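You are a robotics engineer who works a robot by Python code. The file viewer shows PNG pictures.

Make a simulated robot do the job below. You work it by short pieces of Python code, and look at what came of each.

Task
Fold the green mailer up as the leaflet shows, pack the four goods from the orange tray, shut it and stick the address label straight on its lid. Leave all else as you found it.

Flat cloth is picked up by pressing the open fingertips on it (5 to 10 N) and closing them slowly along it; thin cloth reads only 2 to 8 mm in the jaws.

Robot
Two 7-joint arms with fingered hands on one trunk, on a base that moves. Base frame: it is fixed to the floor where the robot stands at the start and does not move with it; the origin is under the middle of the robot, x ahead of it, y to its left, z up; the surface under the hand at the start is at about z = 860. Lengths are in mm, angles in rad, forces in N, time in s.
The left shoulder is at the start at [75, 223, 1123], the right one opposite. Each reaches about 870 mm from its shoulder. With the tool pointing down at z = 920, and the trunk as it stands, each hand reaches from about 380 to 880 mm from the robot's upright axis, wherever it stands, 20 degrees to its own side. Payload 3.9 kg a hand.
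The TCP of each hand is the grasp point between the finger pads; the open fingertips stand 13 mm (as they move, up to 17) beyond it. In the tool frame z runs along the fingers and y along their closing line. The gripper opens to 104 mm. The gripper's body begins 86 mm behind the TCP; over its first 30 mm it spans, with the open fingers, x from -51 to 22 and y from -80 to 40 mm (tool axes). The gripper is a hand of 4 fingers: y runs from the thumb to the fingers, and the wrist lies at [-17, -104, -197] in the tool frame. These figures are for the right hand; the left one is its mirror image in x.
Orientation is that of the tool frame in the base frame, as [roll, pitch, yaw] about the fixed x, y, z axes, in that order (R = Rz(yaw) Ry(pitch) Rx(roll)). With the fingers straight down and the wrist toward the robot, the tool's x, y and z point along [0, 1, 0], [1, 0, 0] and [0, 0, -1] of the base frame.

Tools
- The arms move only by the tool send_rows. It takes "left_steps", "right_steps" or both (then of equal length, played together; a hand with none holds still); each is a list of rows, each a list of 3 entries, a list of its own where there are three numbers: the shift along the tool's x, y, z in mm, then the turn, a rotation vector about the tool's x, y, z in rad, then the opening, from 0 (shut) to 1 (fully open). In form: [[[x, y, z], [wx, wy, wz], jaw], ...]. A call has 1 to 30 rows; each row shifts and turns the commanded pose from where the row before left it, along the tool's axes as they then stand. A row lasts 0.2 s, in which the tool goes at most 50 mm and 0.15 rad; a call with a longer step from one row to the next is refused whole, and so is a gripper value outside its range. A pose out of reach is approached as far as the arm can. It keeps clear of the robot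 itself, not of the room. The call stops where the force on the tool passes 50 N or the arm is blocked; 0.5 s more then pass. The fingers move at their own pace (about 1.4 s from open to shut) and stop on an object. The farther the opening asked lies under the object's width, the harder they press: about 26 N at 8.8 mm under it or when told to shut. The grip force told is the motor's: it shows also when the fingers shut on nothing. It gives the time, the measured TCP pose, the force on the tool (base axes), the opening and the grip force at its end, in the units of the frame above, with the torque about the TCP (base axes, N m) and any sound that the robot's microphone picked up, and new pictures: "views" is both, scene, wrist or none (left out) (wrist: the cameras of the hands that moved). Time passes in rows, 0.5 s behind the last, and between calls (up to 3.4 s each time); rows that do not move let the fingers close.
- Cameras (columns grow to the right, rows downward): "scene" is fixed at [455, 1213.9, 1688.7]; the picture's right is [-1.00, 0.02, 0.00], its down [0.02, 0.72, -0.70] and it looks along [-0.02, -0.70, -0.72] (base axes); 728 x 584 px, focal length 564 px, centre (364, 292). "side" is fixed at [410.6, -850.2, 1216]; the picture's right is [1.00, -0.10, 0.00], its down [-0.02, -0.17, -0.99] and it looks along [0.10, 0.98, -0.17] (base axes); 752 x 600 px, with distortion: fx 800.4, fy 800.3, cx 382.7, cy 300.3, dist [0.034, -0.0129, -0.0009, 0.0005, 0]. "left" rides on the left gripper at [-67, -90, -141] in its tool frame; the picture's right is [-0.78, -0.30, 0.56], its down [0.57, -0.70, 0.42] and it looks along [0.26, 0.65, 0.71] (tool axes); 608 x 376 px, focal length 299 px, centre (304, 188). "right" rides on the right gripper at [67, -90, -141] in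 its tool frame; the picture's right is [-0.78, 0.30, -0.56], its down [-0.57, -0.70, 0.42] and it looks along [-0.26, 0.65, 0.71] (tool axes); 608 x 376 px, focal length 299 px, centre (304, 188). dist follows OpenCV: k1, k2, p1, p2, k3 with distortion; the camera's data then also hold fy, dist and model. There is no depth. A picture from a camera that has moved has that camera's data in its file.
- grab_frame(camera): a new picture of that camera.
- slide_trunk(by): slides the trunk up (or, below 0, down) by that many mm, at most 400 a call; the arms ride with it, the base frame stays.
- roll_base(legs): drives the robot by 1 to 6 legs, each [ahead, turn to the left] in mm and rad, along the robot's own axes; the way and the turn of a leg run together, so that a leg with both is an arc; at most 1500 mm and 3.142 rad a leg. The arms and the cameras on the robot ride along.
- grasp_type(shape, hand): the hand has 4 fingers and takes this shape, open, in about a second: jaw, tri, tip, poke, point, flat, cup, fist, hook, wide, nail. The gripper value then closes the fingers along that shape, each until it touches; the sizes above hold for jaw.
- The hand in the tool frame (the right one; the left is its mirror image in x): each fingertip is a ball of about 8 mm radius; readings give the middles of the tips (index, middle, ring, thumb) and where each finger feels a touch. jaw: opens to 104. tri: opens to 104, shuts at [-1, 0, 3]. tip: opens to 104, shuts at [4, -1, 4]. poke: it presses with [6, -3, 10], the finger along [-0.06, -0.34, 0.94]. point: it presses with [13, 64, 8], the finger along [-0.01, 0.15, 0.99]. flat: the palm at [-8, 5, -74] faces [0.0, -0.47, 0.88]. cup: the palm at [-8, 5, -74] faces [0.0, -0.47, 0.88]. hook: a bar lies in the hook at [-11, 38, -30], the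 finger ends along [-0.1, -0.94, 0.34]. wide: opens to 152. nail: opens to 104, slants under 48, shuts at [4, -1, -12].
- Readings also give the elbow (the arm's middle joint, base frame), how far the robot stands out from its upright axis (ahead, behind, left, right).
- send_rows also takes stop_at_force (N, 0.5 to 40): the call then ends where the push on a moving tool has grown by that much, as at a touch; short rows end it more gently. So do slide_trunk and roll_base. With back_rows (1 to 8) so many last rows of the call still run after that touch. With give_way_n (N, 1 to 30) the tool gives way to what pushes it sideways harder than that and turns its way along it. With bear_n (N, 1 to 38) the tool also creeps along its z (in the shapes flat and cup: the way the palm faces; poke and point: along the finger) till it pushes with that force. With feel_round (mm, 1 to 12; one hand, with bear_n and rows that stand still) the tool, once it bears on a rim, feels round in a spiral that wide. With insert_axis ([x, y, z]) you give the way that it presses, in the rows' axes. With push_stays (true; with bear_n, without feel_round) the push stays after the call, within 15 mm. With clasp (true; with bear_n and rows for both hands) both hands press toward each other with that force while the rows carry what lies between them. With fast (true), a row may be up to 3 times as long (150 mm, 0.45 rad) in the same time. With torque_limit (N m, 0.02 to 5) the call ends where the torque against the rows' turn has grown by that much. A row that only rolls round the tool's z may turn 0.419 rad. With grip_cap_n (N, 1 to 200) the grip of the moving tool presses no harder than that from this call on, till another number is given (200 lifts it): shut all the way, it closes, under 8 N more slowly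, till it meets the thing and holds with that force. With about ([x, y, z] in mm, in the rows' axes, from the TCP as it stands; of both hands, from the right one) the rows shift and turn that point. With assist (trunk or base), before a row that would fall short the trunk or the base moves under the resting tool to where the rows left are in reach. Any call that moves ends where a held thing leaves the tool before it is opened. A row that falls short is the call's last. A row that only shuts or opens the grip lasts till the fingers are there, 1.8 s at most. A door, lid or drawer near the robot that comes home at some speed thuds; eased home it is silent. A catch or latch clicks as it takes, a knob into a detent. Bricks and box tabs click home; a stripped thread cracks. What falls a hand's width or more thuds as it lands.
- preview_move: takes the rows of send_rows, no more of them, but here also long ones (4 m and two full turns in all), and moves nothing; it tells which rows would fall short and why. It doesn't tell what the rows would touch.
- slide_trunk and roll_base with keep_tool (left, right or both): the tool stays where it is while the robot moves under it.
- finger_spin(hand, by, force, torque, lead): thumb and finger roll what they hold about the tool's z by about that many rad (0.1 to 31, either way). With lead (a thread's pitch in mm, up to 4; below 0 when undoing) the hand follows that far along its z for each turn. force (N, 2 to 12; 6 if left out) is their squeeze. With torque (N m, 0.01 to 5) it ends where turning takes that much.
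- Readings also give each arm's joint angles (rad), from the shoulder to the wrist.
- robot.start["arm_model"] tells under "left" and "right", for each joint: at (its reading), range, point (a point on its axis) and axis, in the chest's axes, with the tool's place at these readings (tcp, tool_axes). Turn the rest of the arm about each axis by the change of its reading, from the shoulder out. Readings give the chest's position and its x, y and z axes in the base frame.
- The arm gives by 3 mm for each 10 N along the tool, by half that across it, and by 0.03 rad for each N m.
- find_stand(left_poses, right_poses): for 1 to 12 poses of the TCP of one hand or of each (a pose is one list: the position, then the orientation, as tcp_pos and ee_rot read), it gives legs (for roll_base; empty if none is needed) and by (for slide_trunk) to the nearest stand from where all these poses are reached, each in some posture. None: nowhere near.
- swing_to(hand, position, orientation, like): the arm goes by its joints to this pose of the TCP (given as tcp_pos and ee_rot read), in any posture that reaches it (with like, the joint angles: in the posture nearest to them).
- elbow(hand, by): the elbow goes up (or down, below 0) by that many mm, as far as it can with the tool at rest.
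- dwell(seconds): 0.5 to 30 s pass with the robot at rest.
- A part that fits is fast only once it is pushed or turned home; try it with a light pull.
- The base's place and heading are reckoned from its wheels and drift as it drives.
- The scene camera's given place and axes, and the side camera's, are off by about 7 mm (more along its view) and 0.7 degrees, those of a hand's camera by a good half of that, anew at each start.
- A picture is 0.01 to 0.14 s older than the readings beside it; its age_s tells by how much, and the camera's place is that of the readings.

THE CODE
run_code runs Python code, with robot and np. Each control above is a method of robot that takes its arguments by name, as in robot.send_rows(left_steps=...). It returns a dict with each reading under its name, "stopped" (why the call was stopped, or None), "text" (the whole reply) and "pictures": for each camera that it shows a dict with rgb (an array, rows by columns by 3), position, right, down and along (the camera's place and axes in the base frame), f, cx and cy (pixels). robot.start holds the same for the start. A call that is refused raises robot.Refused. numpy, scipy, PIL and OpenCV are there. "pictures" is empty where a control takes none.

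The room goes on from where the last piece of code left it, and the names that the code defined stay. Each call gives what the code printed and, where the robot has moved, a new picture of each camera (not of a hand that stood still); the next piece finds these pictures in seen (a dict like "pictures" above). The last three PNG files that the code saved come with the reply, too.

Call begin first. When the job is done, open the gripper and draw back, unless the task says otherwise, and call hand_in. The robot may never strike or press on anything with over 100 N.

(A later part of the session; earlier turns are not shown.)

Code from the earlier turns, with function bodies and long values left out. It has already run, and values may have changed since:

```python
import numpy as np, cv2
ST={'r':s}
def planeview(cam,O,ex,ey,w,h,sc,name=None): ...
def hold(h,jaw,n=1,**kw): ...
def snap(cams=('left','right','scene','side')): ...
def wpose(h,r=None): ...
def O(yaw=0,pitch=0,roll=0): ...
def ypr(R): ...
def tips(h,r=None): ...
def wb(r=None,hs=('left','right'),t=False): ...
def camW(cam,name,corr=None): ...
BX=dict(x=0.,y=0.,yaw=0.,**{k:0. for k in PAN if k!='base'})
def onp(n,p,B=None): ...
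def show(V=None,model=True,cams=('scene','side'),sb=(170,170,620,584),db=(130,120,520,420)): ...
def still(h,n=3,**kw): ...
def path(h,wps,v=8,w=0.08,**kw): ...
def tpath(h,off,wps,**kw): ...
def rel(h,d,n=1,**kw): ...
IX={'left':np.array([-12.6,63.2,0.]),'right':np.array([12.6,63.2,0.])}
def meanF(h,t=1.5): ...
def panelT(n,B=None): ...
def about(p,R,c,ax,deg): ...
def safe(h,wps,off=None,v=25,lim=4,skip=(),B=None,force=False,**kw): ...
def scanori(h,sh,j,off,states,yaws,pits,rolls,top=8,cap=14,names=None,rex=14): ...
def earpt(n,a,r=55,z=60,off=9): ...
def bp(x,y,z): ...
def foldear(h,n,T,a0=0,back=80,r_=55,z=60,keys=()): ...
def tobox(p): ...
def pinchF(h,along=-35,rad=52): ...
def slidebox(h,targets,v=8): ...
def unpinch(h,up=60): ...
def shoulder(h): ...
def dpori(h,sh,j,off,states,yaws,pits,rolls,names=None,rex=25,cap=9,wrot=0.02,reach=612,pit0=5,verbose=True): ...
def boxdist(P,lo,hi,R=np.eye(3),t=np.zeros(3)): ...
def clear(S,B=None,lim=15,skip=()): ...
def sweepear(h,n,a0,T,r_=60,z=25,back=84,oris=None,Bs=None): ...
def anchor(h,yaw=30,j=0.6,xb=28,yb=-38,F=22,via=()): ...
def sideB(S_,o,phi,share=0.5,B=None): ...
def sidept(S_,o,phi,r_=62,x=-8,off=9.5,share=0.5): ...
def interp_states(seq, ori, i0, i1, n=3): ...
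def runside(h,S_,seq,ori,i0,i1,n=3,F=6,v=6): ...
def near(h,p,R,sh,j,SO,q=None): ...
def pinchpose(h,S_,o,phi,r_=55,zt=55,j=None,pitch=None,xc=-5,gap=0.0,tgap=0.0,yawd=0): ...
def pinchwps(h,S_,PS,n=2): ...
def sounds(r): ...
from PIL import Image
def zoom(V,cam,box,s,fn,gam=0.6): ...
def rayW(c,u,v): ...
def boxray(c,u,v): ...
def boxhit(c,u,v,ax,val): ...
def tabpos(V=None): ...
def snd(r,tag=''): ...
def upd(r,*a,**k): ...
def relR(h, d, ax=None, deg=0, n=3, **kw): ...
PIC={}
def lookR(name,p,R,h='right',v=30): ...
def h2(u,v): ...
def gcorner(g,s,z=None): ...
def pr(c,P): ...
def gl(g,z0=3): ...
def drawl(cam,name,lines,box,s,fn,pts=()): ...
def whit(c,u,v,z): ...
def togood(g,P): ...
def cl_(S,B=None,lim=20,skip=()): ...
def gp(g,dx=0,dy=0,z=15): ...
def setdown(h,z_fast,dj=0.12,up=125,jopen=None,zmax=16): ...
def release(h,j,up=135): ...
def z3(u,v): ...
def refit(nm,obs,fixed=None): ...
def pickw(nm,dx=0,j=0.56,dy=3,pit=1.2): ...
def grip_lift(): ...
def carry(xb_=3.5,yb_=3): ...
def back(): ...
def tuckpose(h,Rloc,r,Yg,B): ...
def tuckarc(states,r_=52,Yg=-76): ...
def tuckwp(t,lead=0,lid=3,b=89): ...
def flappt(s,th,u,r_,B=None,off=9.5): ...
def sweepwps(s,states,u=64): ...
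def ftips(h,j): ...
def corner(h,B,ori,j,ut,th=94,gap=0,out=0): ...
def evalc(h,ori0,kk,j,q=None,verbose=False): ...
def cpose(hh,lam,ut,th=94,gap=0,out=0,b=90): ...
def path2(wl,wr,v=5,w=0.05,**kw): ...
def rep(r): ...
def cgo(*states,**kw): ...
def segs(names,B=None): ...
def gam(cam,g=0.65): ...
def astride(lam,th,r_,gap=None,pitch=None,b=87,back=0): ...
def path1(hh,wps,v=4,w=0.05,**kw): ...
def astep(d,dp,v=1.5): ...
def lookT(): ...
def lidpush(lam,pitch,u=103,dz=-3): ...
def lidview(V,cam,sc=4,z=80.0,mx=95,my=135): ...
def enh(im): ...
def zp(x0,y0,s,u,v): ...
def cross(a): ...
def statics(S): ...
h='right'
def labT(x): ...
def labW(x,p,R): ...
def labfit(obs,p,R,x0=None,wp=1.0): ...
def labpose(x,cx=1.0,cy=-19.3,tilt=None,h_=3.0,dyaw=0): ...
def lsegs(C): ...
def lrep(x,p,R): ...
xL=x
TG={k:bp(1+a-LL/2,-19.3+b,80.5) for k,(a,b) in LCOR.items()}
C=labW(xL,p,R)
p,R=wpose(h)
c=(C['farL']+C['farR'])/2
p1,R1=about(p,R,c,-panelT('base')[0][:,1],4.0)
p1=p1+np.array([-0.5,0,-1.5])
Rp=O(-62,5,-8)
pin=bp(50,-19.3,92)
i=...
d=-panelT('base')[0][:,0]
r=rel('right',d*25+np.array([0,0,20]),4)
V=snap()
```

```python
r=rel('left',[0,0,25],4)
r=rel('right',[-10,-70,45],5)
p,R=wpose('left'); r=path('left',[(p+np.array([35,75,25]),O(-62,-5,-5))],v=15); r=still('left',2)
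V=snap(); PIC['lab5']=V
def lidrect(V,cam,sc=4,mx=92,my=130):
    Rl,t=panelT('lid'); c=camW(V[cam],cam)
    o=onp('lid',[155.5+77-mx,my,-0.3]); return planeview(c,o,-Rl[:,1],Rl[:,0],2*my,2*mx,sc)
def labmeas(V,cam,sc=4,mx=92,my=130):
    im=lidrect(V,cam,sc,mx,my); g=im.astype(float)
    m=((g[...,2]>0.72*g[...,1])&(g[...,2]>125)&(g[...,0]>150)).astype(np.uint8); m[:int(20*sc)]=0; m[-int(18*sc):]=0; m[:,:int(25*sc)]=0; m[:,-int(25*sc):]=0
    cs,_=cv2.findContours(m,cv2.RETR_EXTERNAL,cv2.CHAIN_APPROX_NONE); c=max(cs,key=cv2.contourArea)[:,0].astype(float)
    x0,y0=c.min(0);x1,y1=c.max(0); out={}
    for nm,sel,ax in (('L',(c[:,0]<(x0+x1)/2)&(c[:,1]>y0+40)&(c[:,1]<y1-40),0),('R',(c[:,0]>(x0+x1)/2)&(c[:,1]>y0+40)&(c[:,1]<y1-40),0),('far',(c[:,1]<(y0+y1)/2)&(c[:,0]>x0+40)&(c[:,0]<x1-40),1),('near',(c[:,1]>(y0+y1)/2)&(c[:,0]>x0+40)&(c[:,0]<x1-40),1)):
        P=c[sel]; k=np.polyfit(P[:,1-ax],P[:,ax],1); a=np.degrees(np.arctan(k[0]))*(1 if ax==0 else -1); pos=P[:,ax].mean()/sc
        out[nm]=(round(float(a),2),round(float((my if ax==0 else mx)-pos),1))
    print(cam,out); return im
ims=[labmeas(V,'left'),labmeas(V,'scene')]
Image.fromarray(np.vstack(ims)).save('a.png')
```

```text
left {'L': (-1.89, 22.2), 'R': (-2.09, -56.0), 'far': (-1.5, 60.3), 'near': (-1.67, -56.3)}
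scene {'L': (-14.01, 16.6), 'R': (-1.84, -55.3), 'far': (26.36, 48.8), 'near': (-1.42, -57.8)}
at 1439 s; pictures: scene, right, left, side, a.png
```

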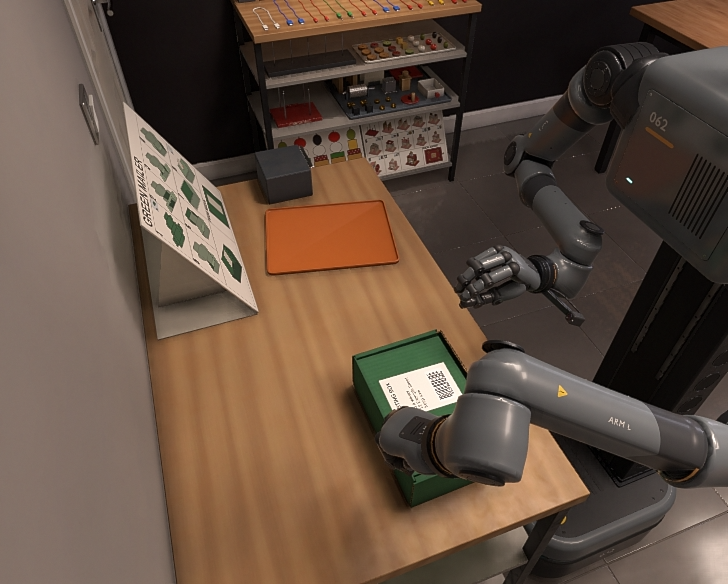

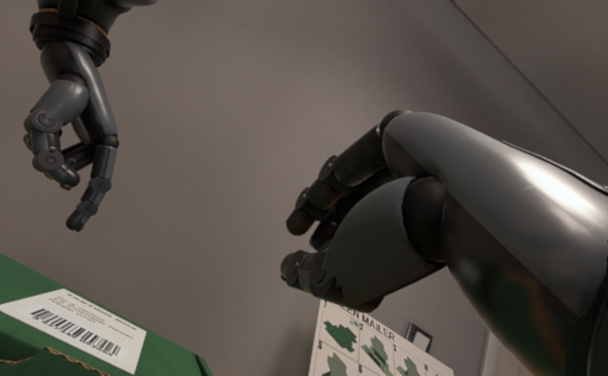

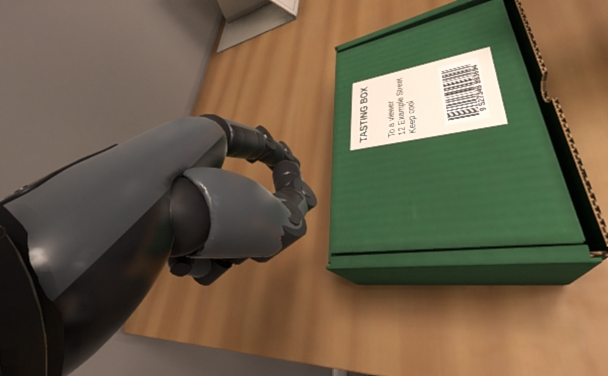

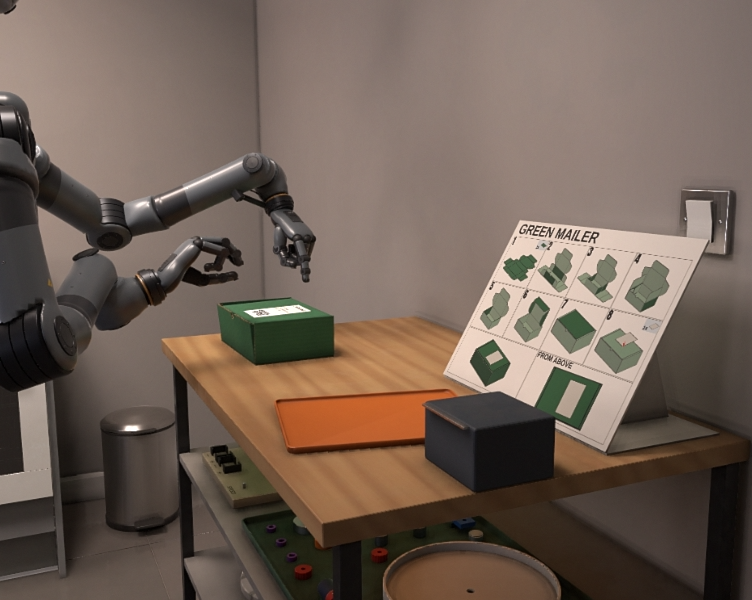

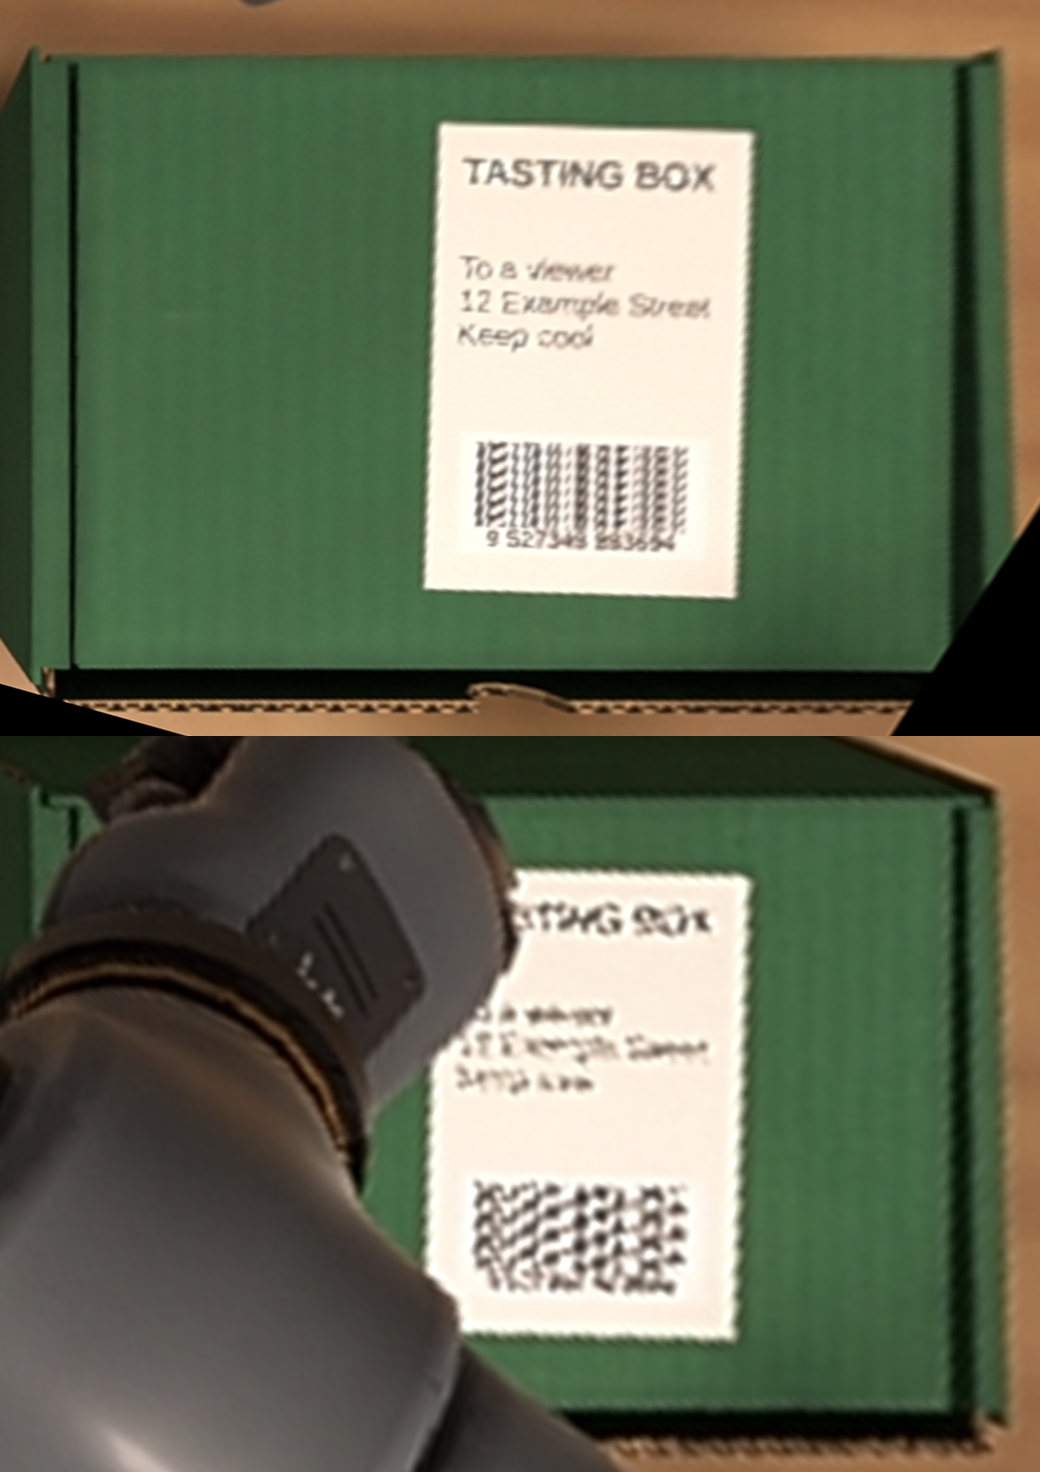

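```python
h='left'
def lidpt(x,y,up=0): return onp('lid',[155.5+77-x,y,-8.6-up])
Rp=O(-62,5,-8)
def ftouch(x,y,extra=0.5,Rr=None,up0=30):
    Rr=Rp if Rr is None else Rr
    safe(h,[(lidpt(x,y,up0),Rr),(lidpt(x,y,5),Rr)],off=IX[h],v=12,lim=1)
    for i in range(12):
        r=rel(h,[0,0,-1],1)
        if r.get('left_touch'): break
    if extra: r=rel(h,[0,0,-extra],1)
    print('touch',i,np.round(tobox(tips(h)[0]),1),np.round(meanF(h,1.0),2))
ftouch(-47,-15,extra=0.3)
r=rel(h,[0,-2.8,0],4); print(np.round(meanF(h,1.0),2),np.round(tobox(tips(h)[0]),1))
r=rel(h,[0,0,25],5)
VIEWP=(PIC['lab5'],)
pv=np.array([63.,185,150.]); 
r=tpath(h,IX[h],[(bp(85,57,141),O(-62,-5,-5))],v=15); r=still(h,2)
V=snap(); ims=[labmeas(V,'left')]; Image.fromarray(np.vstack(ims)).save('a.png')
```

```text
check left: other arm 86, ik 0.001, margin 0.39, q_end [0.23, 0.63, -0.29, 2.09, 1.16, -1.38, -0.35] {}
touch 7 [-47.3 -17.1  83.4] [ 0.5 -0.5  0.8]
[-0.12  0.87  1.92] [-49.  -18.7  83.3]
left {'L': (-1.86, 21.5), 'R': (-2.06, -56.3), 'far': (-1.54, 60.2), 'near': (-1.63, -55.8)}
at 1454 s; pictures: scene, left, side, a.png
```

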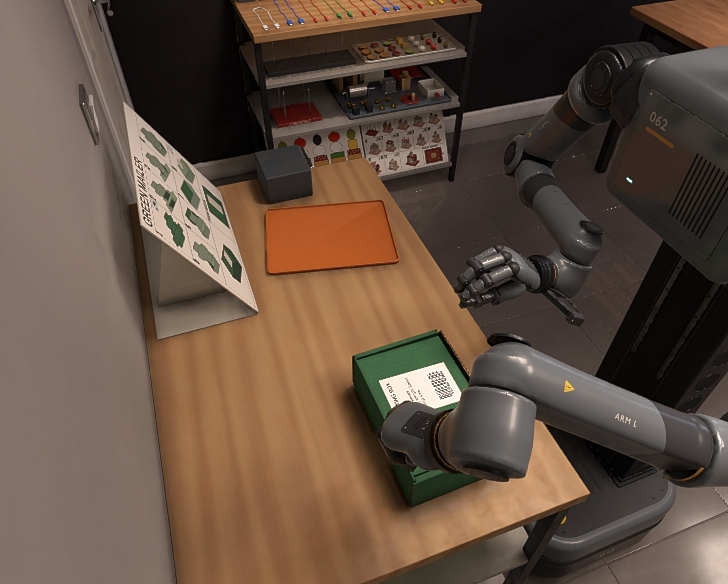

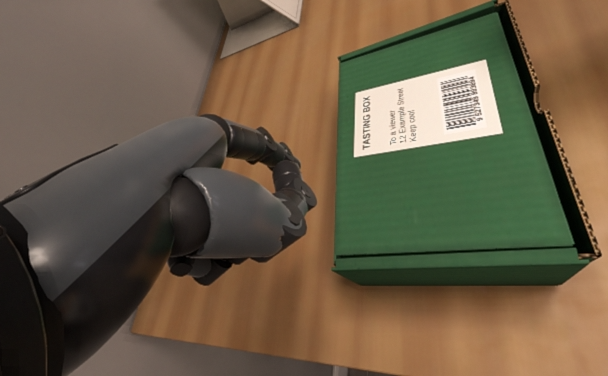

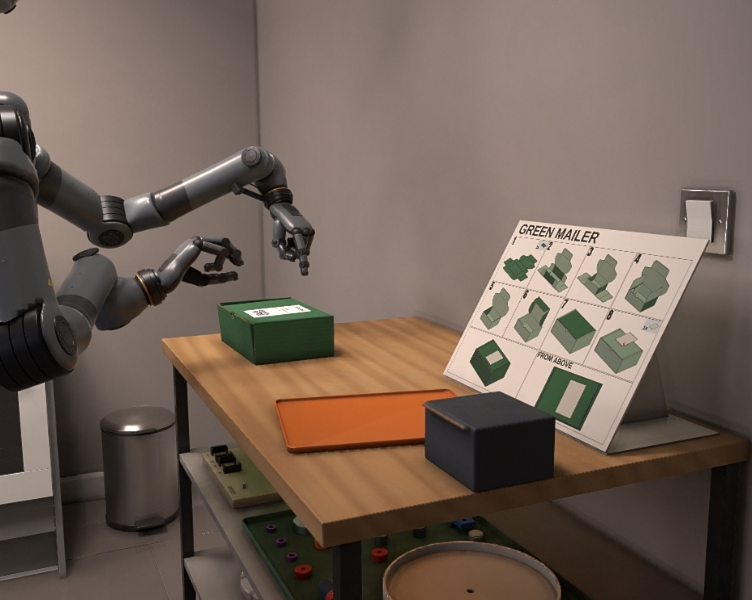

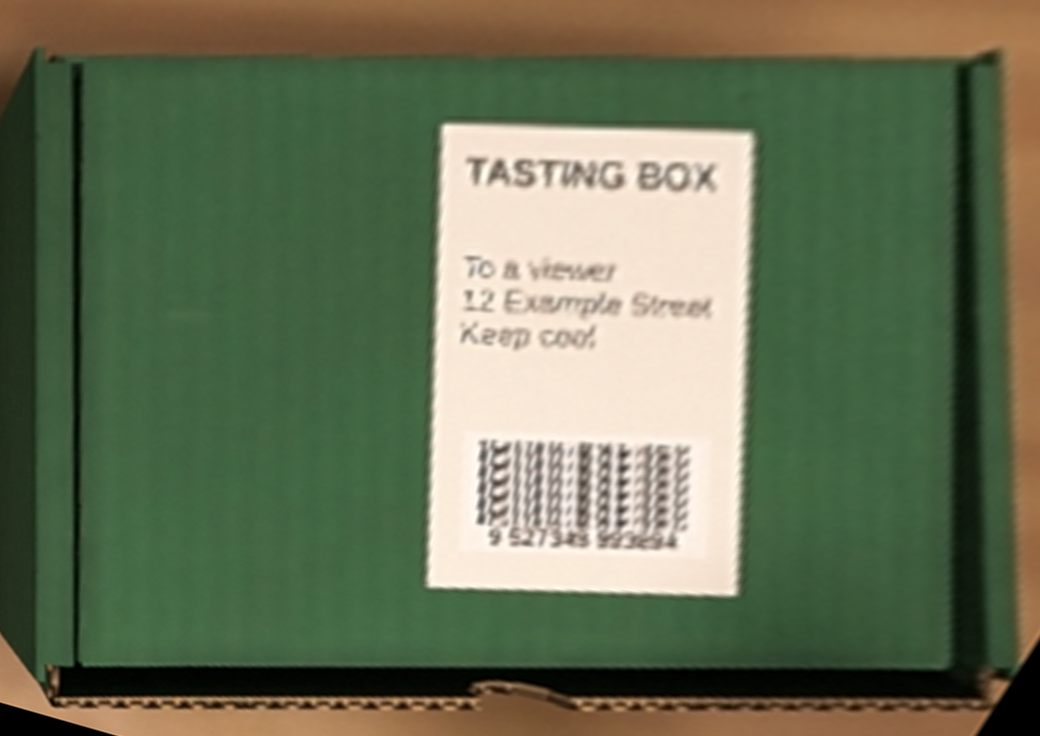

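```python
print(BX)
V=snap()
show(V,['scene','side','left'])
```

```text
{'x': -2.2, 'y': 74.0, 'yaw': 1.75, 'F': 85, 'B': 90.3, 'lid': 91, 'tuck': 92, 'eFL': 90, 'eBL': 90, 'dL': 89.5, 'oL': 90, 'sL': 90.0, 'iL': 90.0, 'eFR': 90, 'eBR': 90, 'dR': 89.5, 'oR': 90, 'sR': 90.0, 'iR': 90.0, 'tilt': 0}
at 1454 s; pictures: a.png, b.png
```

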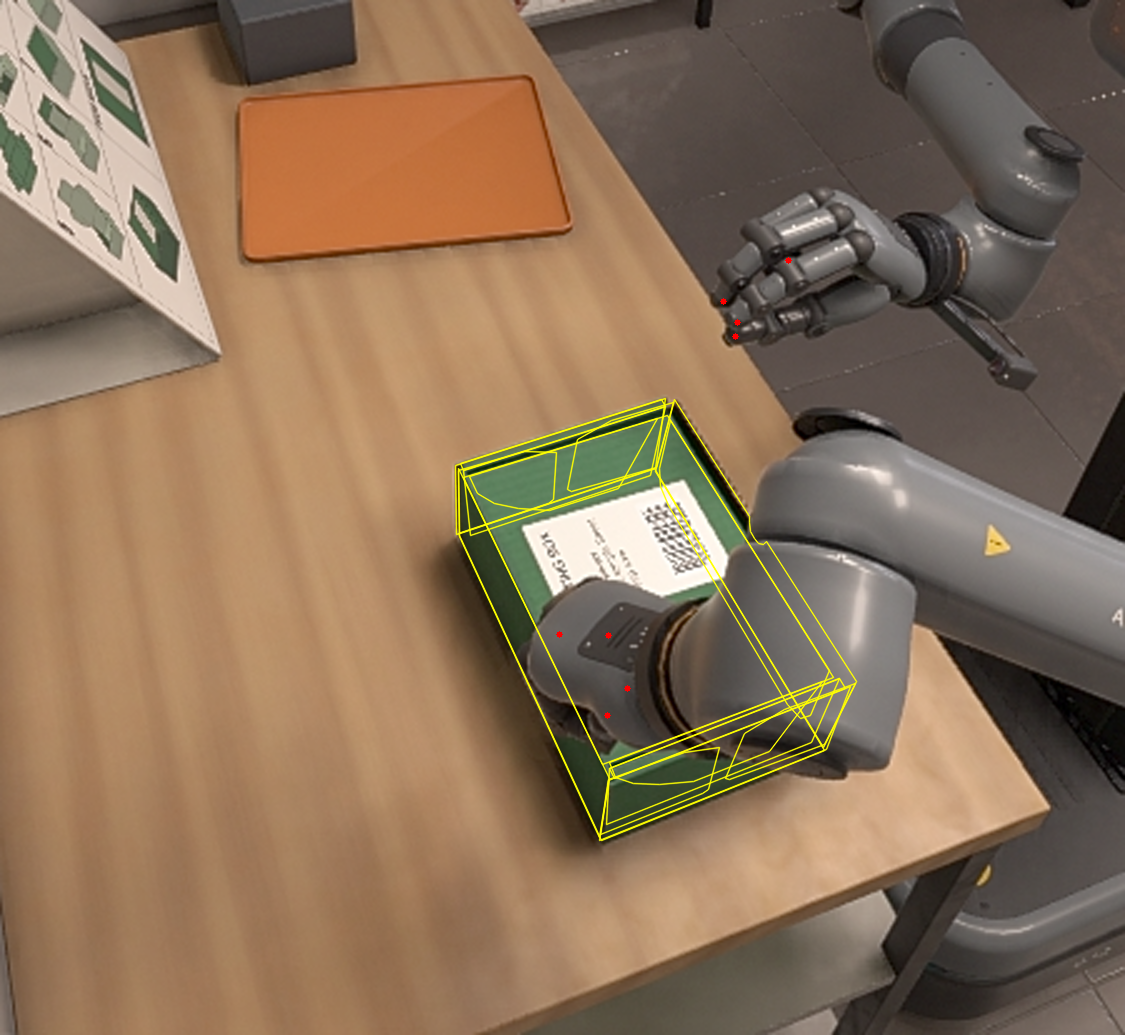

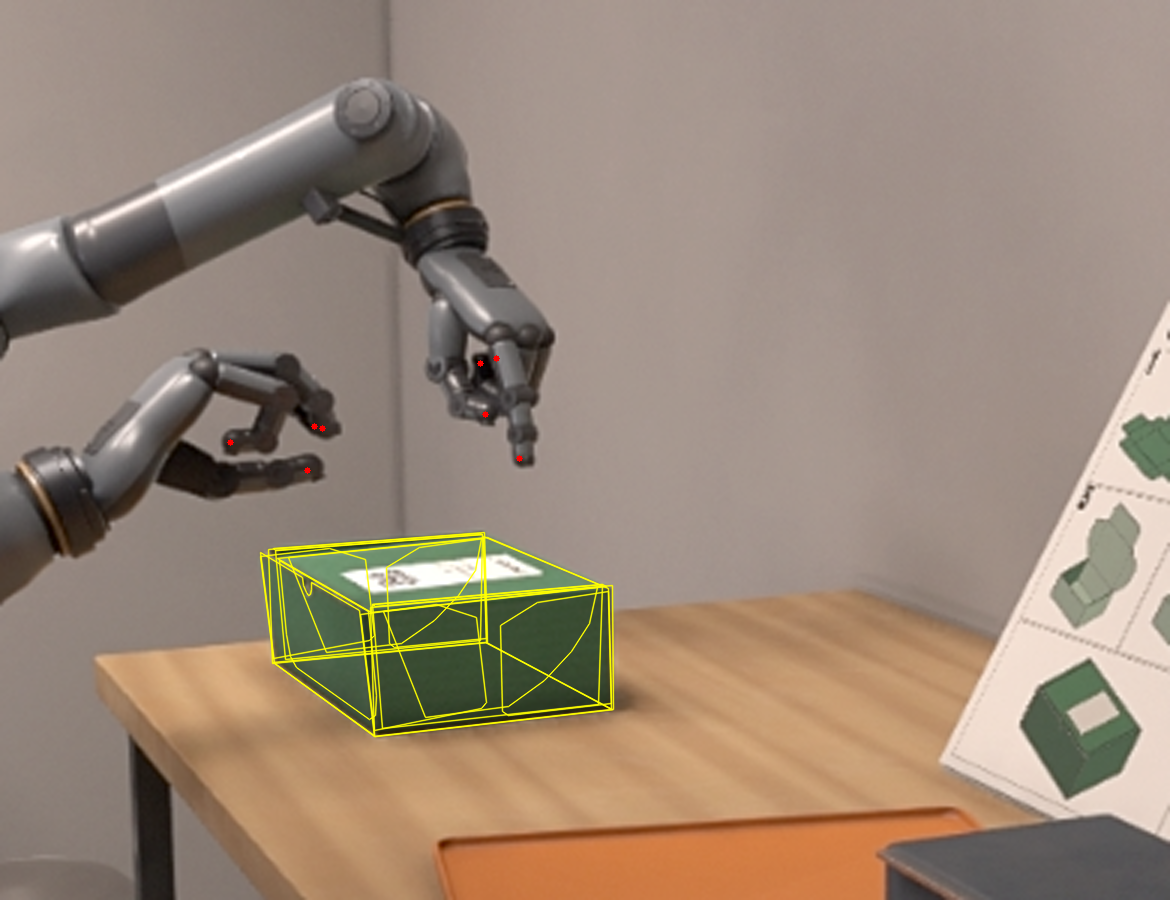

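```python
h='left'
ftouch(1,-17.5)
r=still(h,6,bear_n=8)
print(r['text'][:900])
print(np.round(tobox(tips(h)[0]),1), np.round(meanF(h,1.0),2))
V=snap(); show(V,['side'])
rel(h,[0,0,20],4)
print(np.round(tobox(tips(h)[0]),1), np.round(meanF(h,0.6),2))
```

```text
check left: other arm 114, ik 0.000, margin 0.46, q_end [0.37, 0.6, -0.32, 1.91, 1.19, -1.37, -0.39] {}
touch 5 [ -0.7 -17.3  85.6] [0.1  0.22 0.17]
t: 1462.5
left_tcp_pos: [333.4, 753.7, 937.4]
left_ee_rot: [3.044, 0.145, 0.799]
left_contact_force: [-0.5, 3.1, 6.6]
left_mean force: [-1.45, 1.8, 5.29]
left_wrist_torque: [-0.37, -0.28, -0.01]
left_opening: 0.0
left_grip_force: 0.0
left_shape: point
left_fingertips: [[-14.1, 62.7, 0.6], [11.0, -7.5, -56.6], [29.6, -10.1, -60.2], [-19.0, 30.3, -25.7]]
left_touch: [[-11.1, 64.9, 4.8], -, -, -]
left_joint angles: [0.361, 0.585, -0.318, 1.894, 1.178, -1.358, -0.41]
left_elbow: [-66.0, 881.7, 1029.3]
right_tcp_pos: [293.1, 599.6, 1039.0]
right_ee_rot: [1.842, 0.027, 1.935]
right_contact_force: [0.5, 1.2, -0.1]
right_mean force: [0.02, -0.22, -0.1]
right_wrist_torque: [0.0, 0.02, -0.02]
right_opening: 10.3
right_grip_force: 0.0
right_shape: tri
right_fingertips: [[8.2, 12.9, 4.2], [-10.9, 12.9, 3.3], [-30.1, -6.9, -53.9], [-0.6, -13.8, 3.2]]
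right_joint angles: [0.059, 0.63, -1.103, 2.361, 1
[  0.4 -19.4  84.9] [-0.47  2.29  6.84]
[  0.5 -20.1  97.9] [ 0.   -0.32  0.15]
at 1465 s; pictures: scene, left, side, a.png, b.png
```

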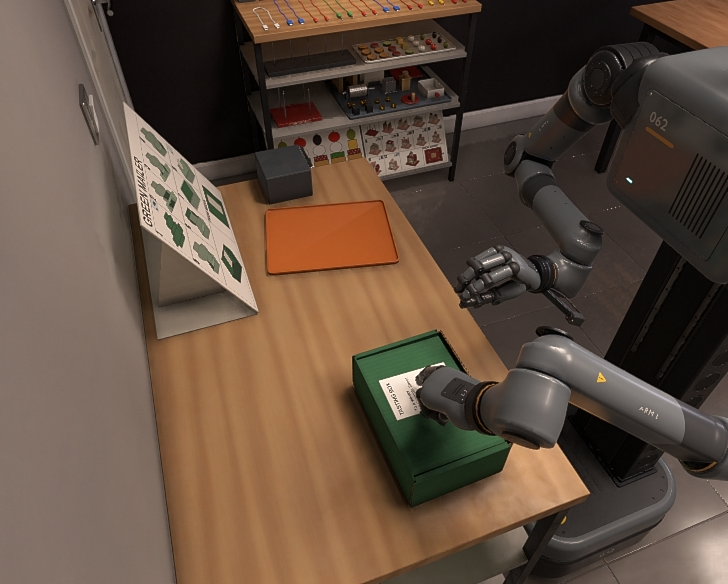

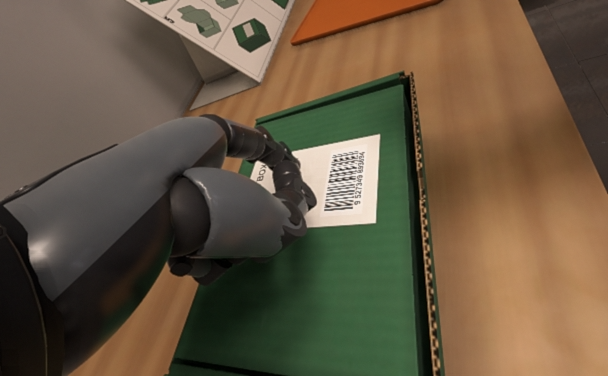

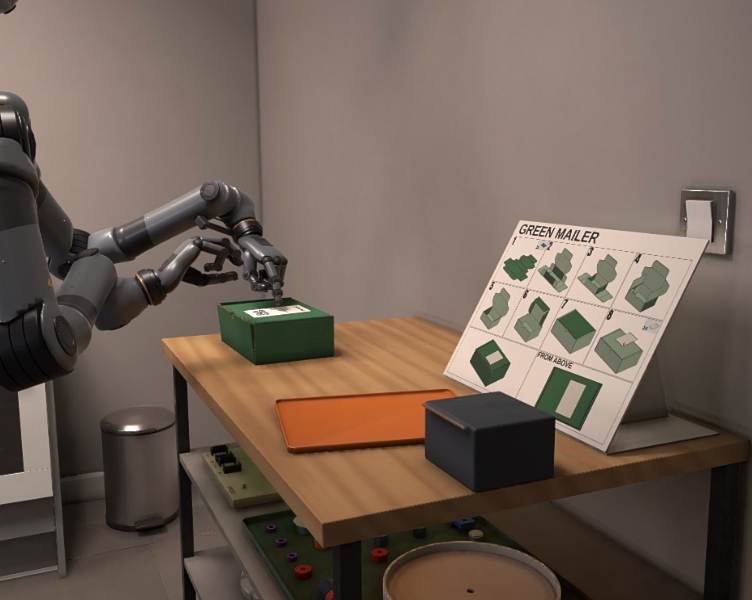

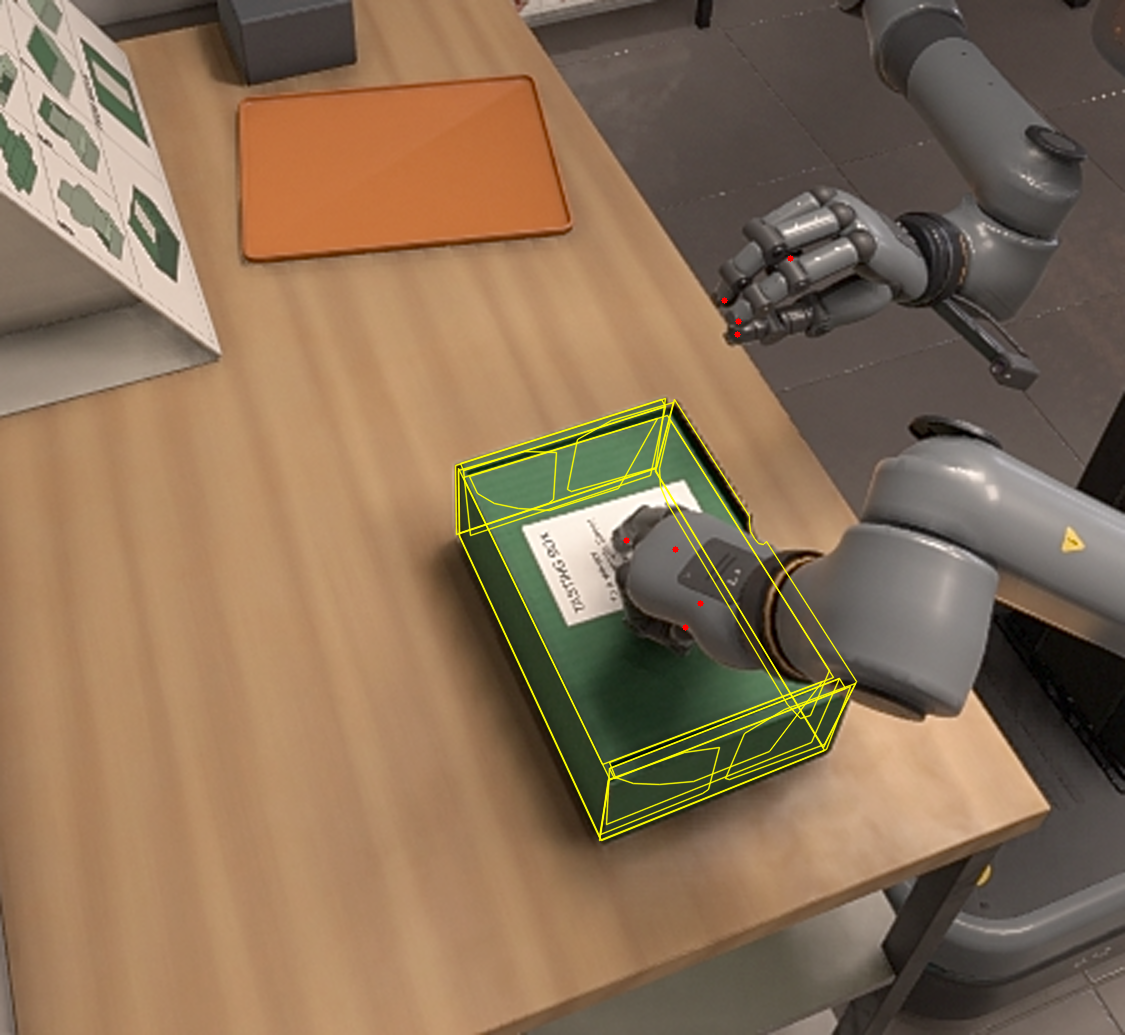

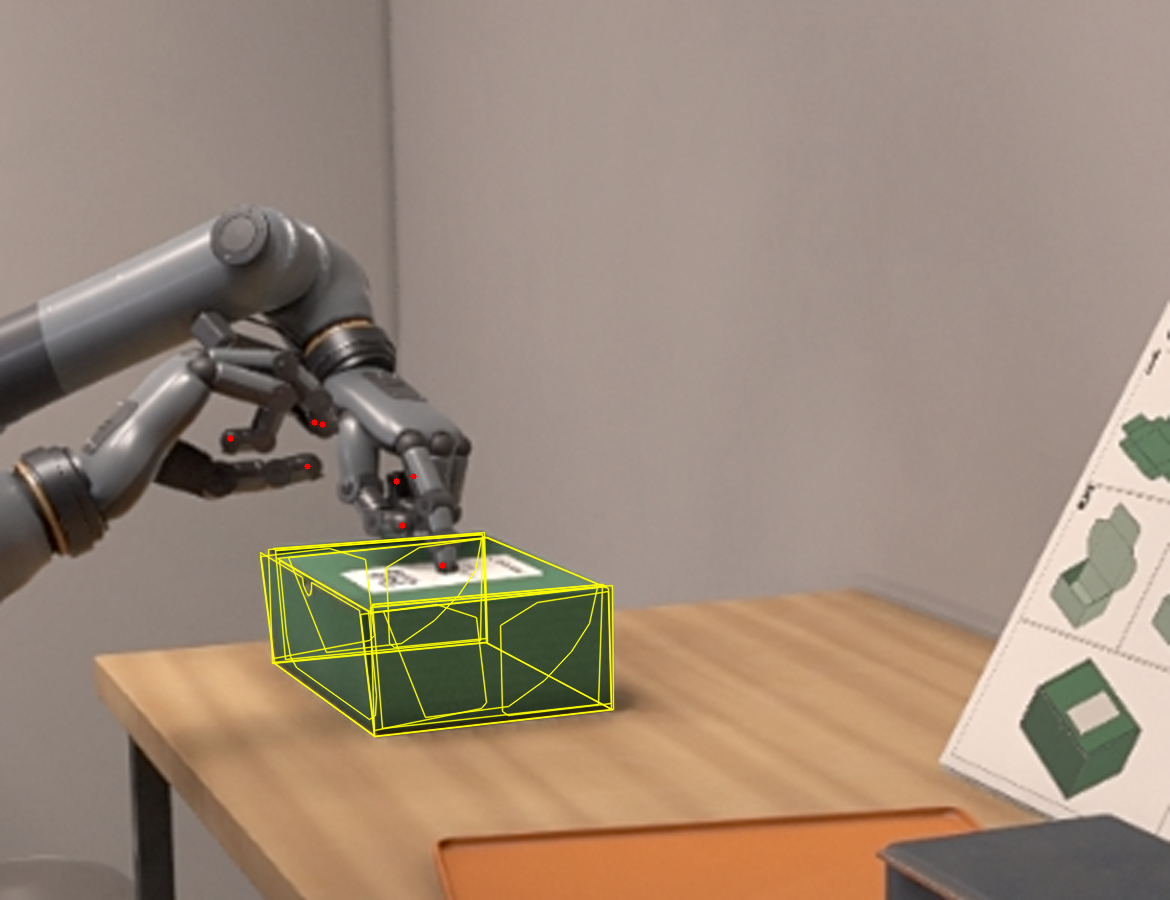

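```python
def dab(x,y,F=9,n=7):
    ftouch(x,y,up0=16)
    r=still(h,n,bear_n=F)
    f=meanF(h,0.8)
    print('  pressed',np.round(tobox(tips(h)[0]),1),np.round(f,1),r.get('stopped'),[l for l in r['text'].split('\n') if 'sound' in l.lower() or 'heard' in l.lower()])
    rel(h,[0,0,22],4)
for x,y in [(48,10),(48,-17.5),(48,-44),(24,-31),(24,-4)]:
    dab(x,y)
V=snap(); show(V,['scene','side'])
```

```text
check left: other arm 130, ik 0.001, margin 0.60, q_end [0.49, 0.59, -0.29, 1.71, 1.25, -1.39, -0.5] {}
touch 7 [45.7  8.6 87.5] [-0.36  0.13  0.63]
  pressed [46.4  9.2 85.8] [-1.   3.3  8. ] None []
check left: other arm 156, ik 0.001, margin 0.61, q_end [0.51, 0.56, -0.33, 1.71, 1.21, -1.37, -0.46] {}
touch 5 [ 46.7 -16.1  87.4] [ 0.05 -0.02  0.65]
  pressed [ 45.9 -18.8  86.4] [-0.3  2.5  7.7] None []
check left: other arm 143, ik 0.001, margin 0.63, q_end [0.53, 0.53, -0.37, 1.71, 1.17, -1.35, -0.42] {}
touch 7 [ 47.6 -44.5  85.6] [0.19 0.25 1.24]
  pressed [ 48.5 -44.8  86.2] [-0.   2.6  7.3] None []
check left: other arm 130, ik 0.001, margin 0.63, q_end [0.45, 0.57, -0.35, 1.81, 1.18, -1.36, -0.4] {}
touch 6 [ 23.8 -29.1  86.3] [0.01 0.01 0.01]
  pressed [ 24.3 -28.6  84.9] [-0.5  3.1  8.4] None []
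check left: other arm 135, ik 0.001, margin 0.61, q_end [0.43, 0.61, -0.3, 1.81, 1.23, -1.38, -0.45] {}
touch 7 [22.1 -4.3 86.1] [-0.19 -0.06  1.42]
  pressed [22.7 -4.5 85.6] [0.2 2.6 9.1] None []
at 1516 s; pictures: scene, left, side, a.png, b.png
```

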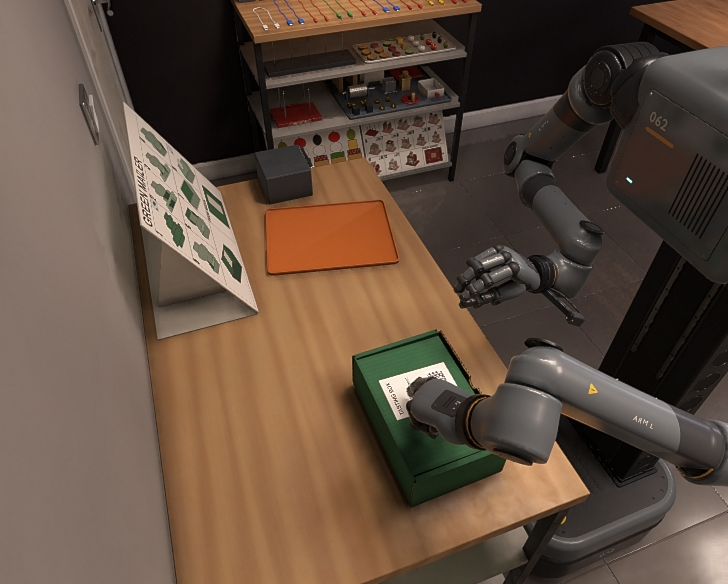

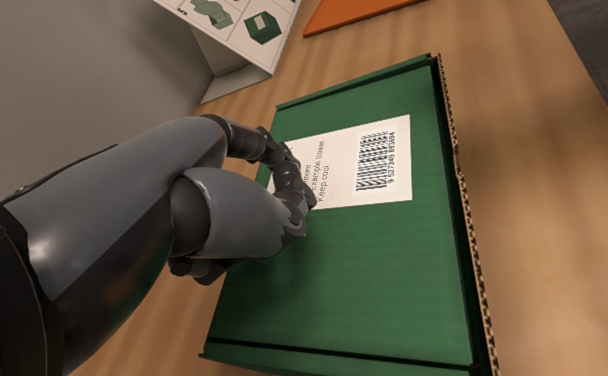

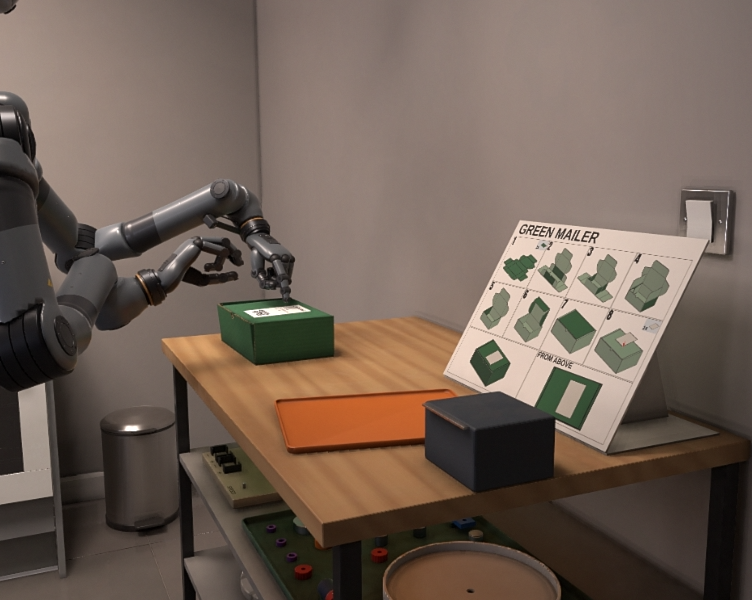

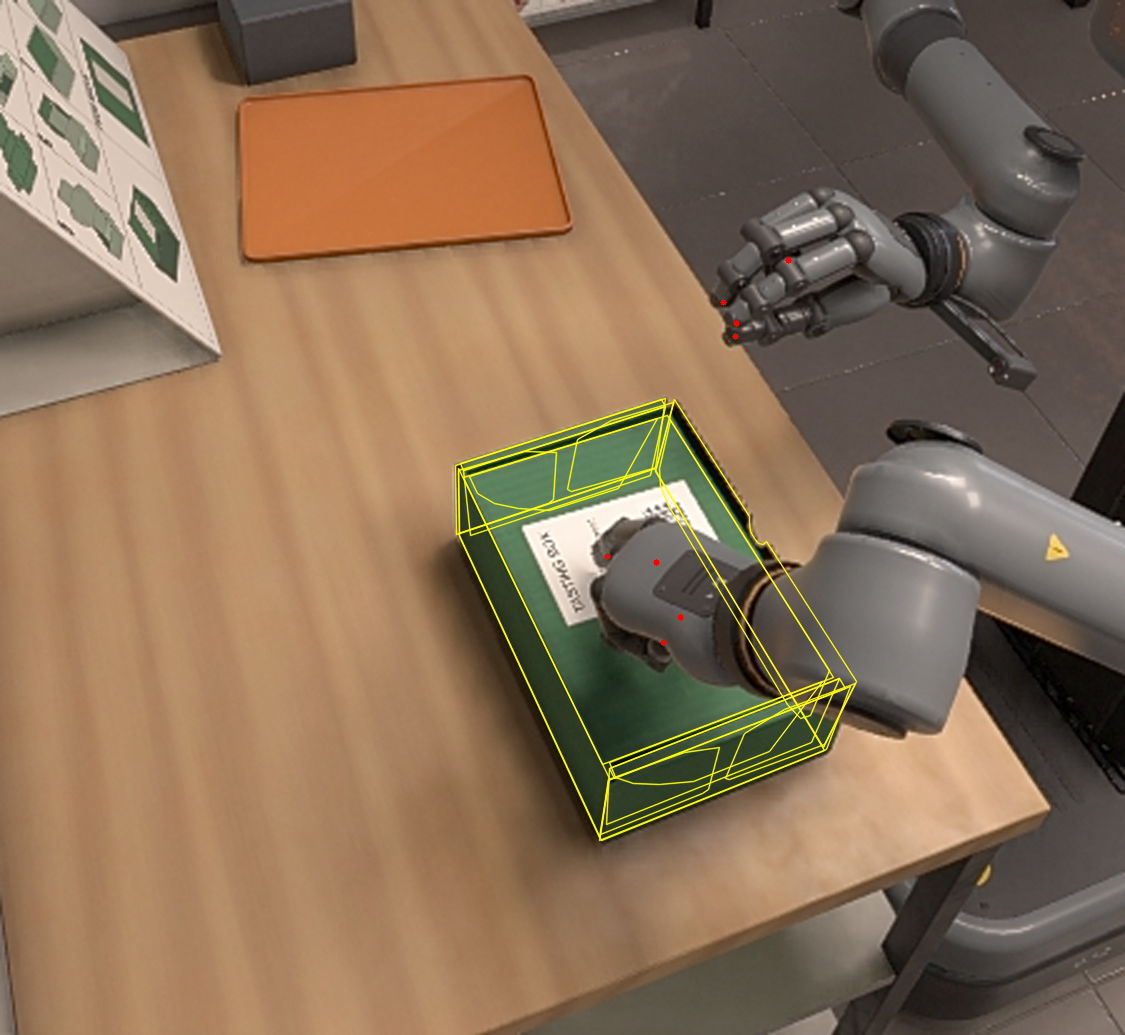

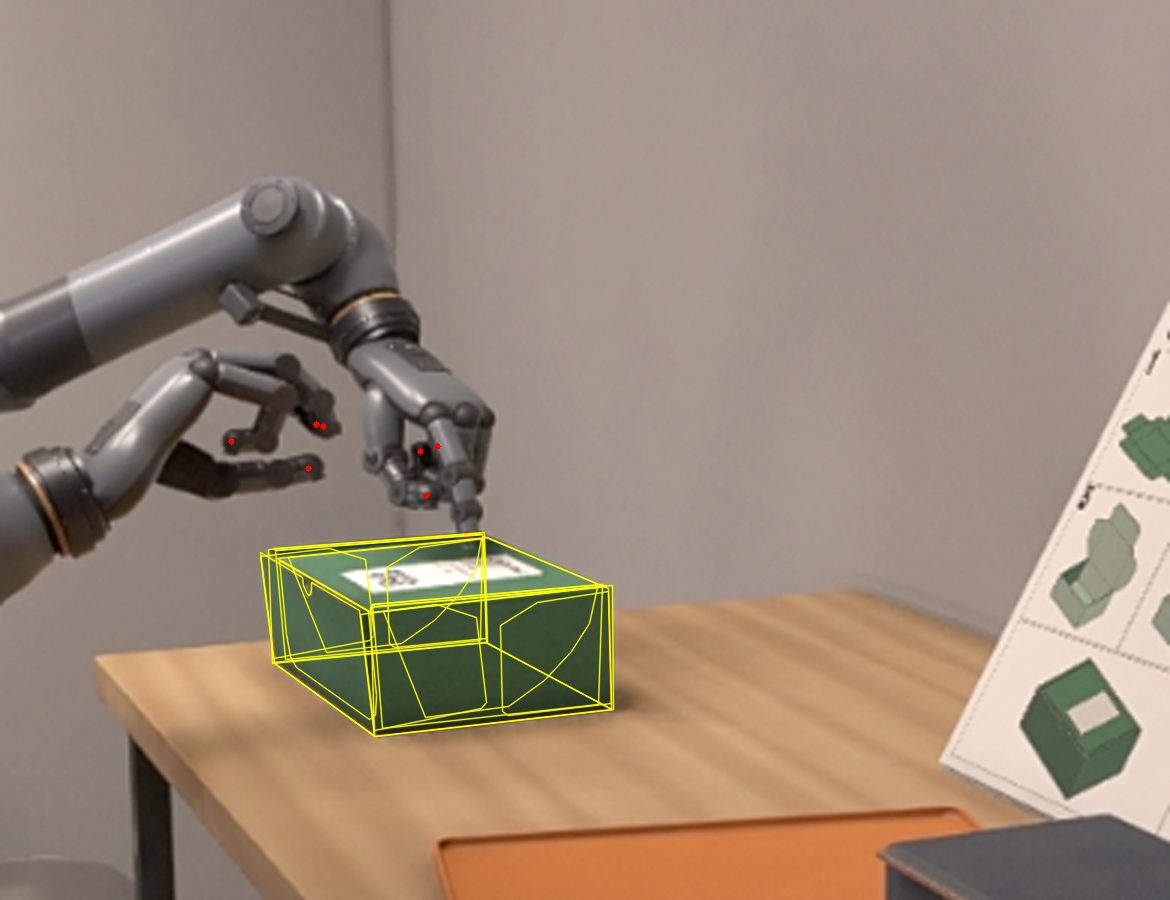

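```python
for x,y in [(1,10),(1,-44),(-22,-31),(-22,-4),(-44,10),(-44,-17.5),(-44,-44)]:
    dab(x,y)
V=snap(); show(V,['scene','side'])
```

```text
check left: other arm 135, ik 0.001, margin 0.59, q_end [0.35, 0.65, -0.27, 1.91, 1.24, -1.39, -0.44] {}
touch 5 [-0.1  9.  85.9] [-0.02  0.49  1.07]
  pressed [ 0.   8.7 85.5] [0.2 2.8 8.2] None []
check left: other arm 104, ik 0.001, margin 0.59, q_end [0.4, 0.58, -0.37, 1.91, 1.15, -1.35, -0.34] {}
touch 6 [ -2.2 -43.1  86.4] [-0.12 -0.37  1.2 ]
  pressed [ -1.1 -44.   85.6] [-0.3  2.2  8.2] None []
check left: other arm 94, ik 0.001, margin 0.50, q_end [0.33, 0.62, -0.35, 2.0, 1.16, -1.35, -0.34] {}
touch 6 [-24.5 -30.7  85.1] [-0.18  0.55  1.43]
  pressed [-23.2 -33.   83.7] [0.6 1.8 8.6] None []
check left: other arm 101, ik 0.001, margin 0.49, q_end [0.3, 0.66, -0.29, 2.0, 1.22, -1.36, -0.38] {}
touch 5 [-22.   -4.8  84.7] [-0.02  0.29  0.61]
  pressed [-20.7  -5.7  84.3] [-0.3  3.   9.6] None []
check left: other arm 111, ik 0.001, margin 0.42, q_end [0.21, 0.7, -0.25, 2.08, 1.24, -1.36, -0.39] {}
touch 6 [-45.7  10.7  84.8] [0.04 0.12 0.46]
  pressed [-44.    9.2  82.1] [-0.7  3.2  8. ] None []
check left: other arm 89, ik 0.001, margin 0.41, q_end [0.25, 0.67, -0.32, 2.09, 1.18, -1.35, -0.33] {}
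touch 7 [-45.2 -15.7  84.2] [0.04 0.43 0.42]
  pressed [-44.8 -19.8  84.4] [-1.   3.2  7.6] None []
check left: other arm 71, ik 0.001, margin 0.41, q_end [0.29, 0.64, -0.38, 2.09, 1.13, -1.33, -0.27] {}
touch 6 [-44.5 -42.3  86.1] [ 0.26 -0.22  0.05]
  pressed [-43.2 -43.3  82.9] [-0.4  2.8  7.5] None []
at 1582 s; pictures: scene, left, side, a.png, b.png
```

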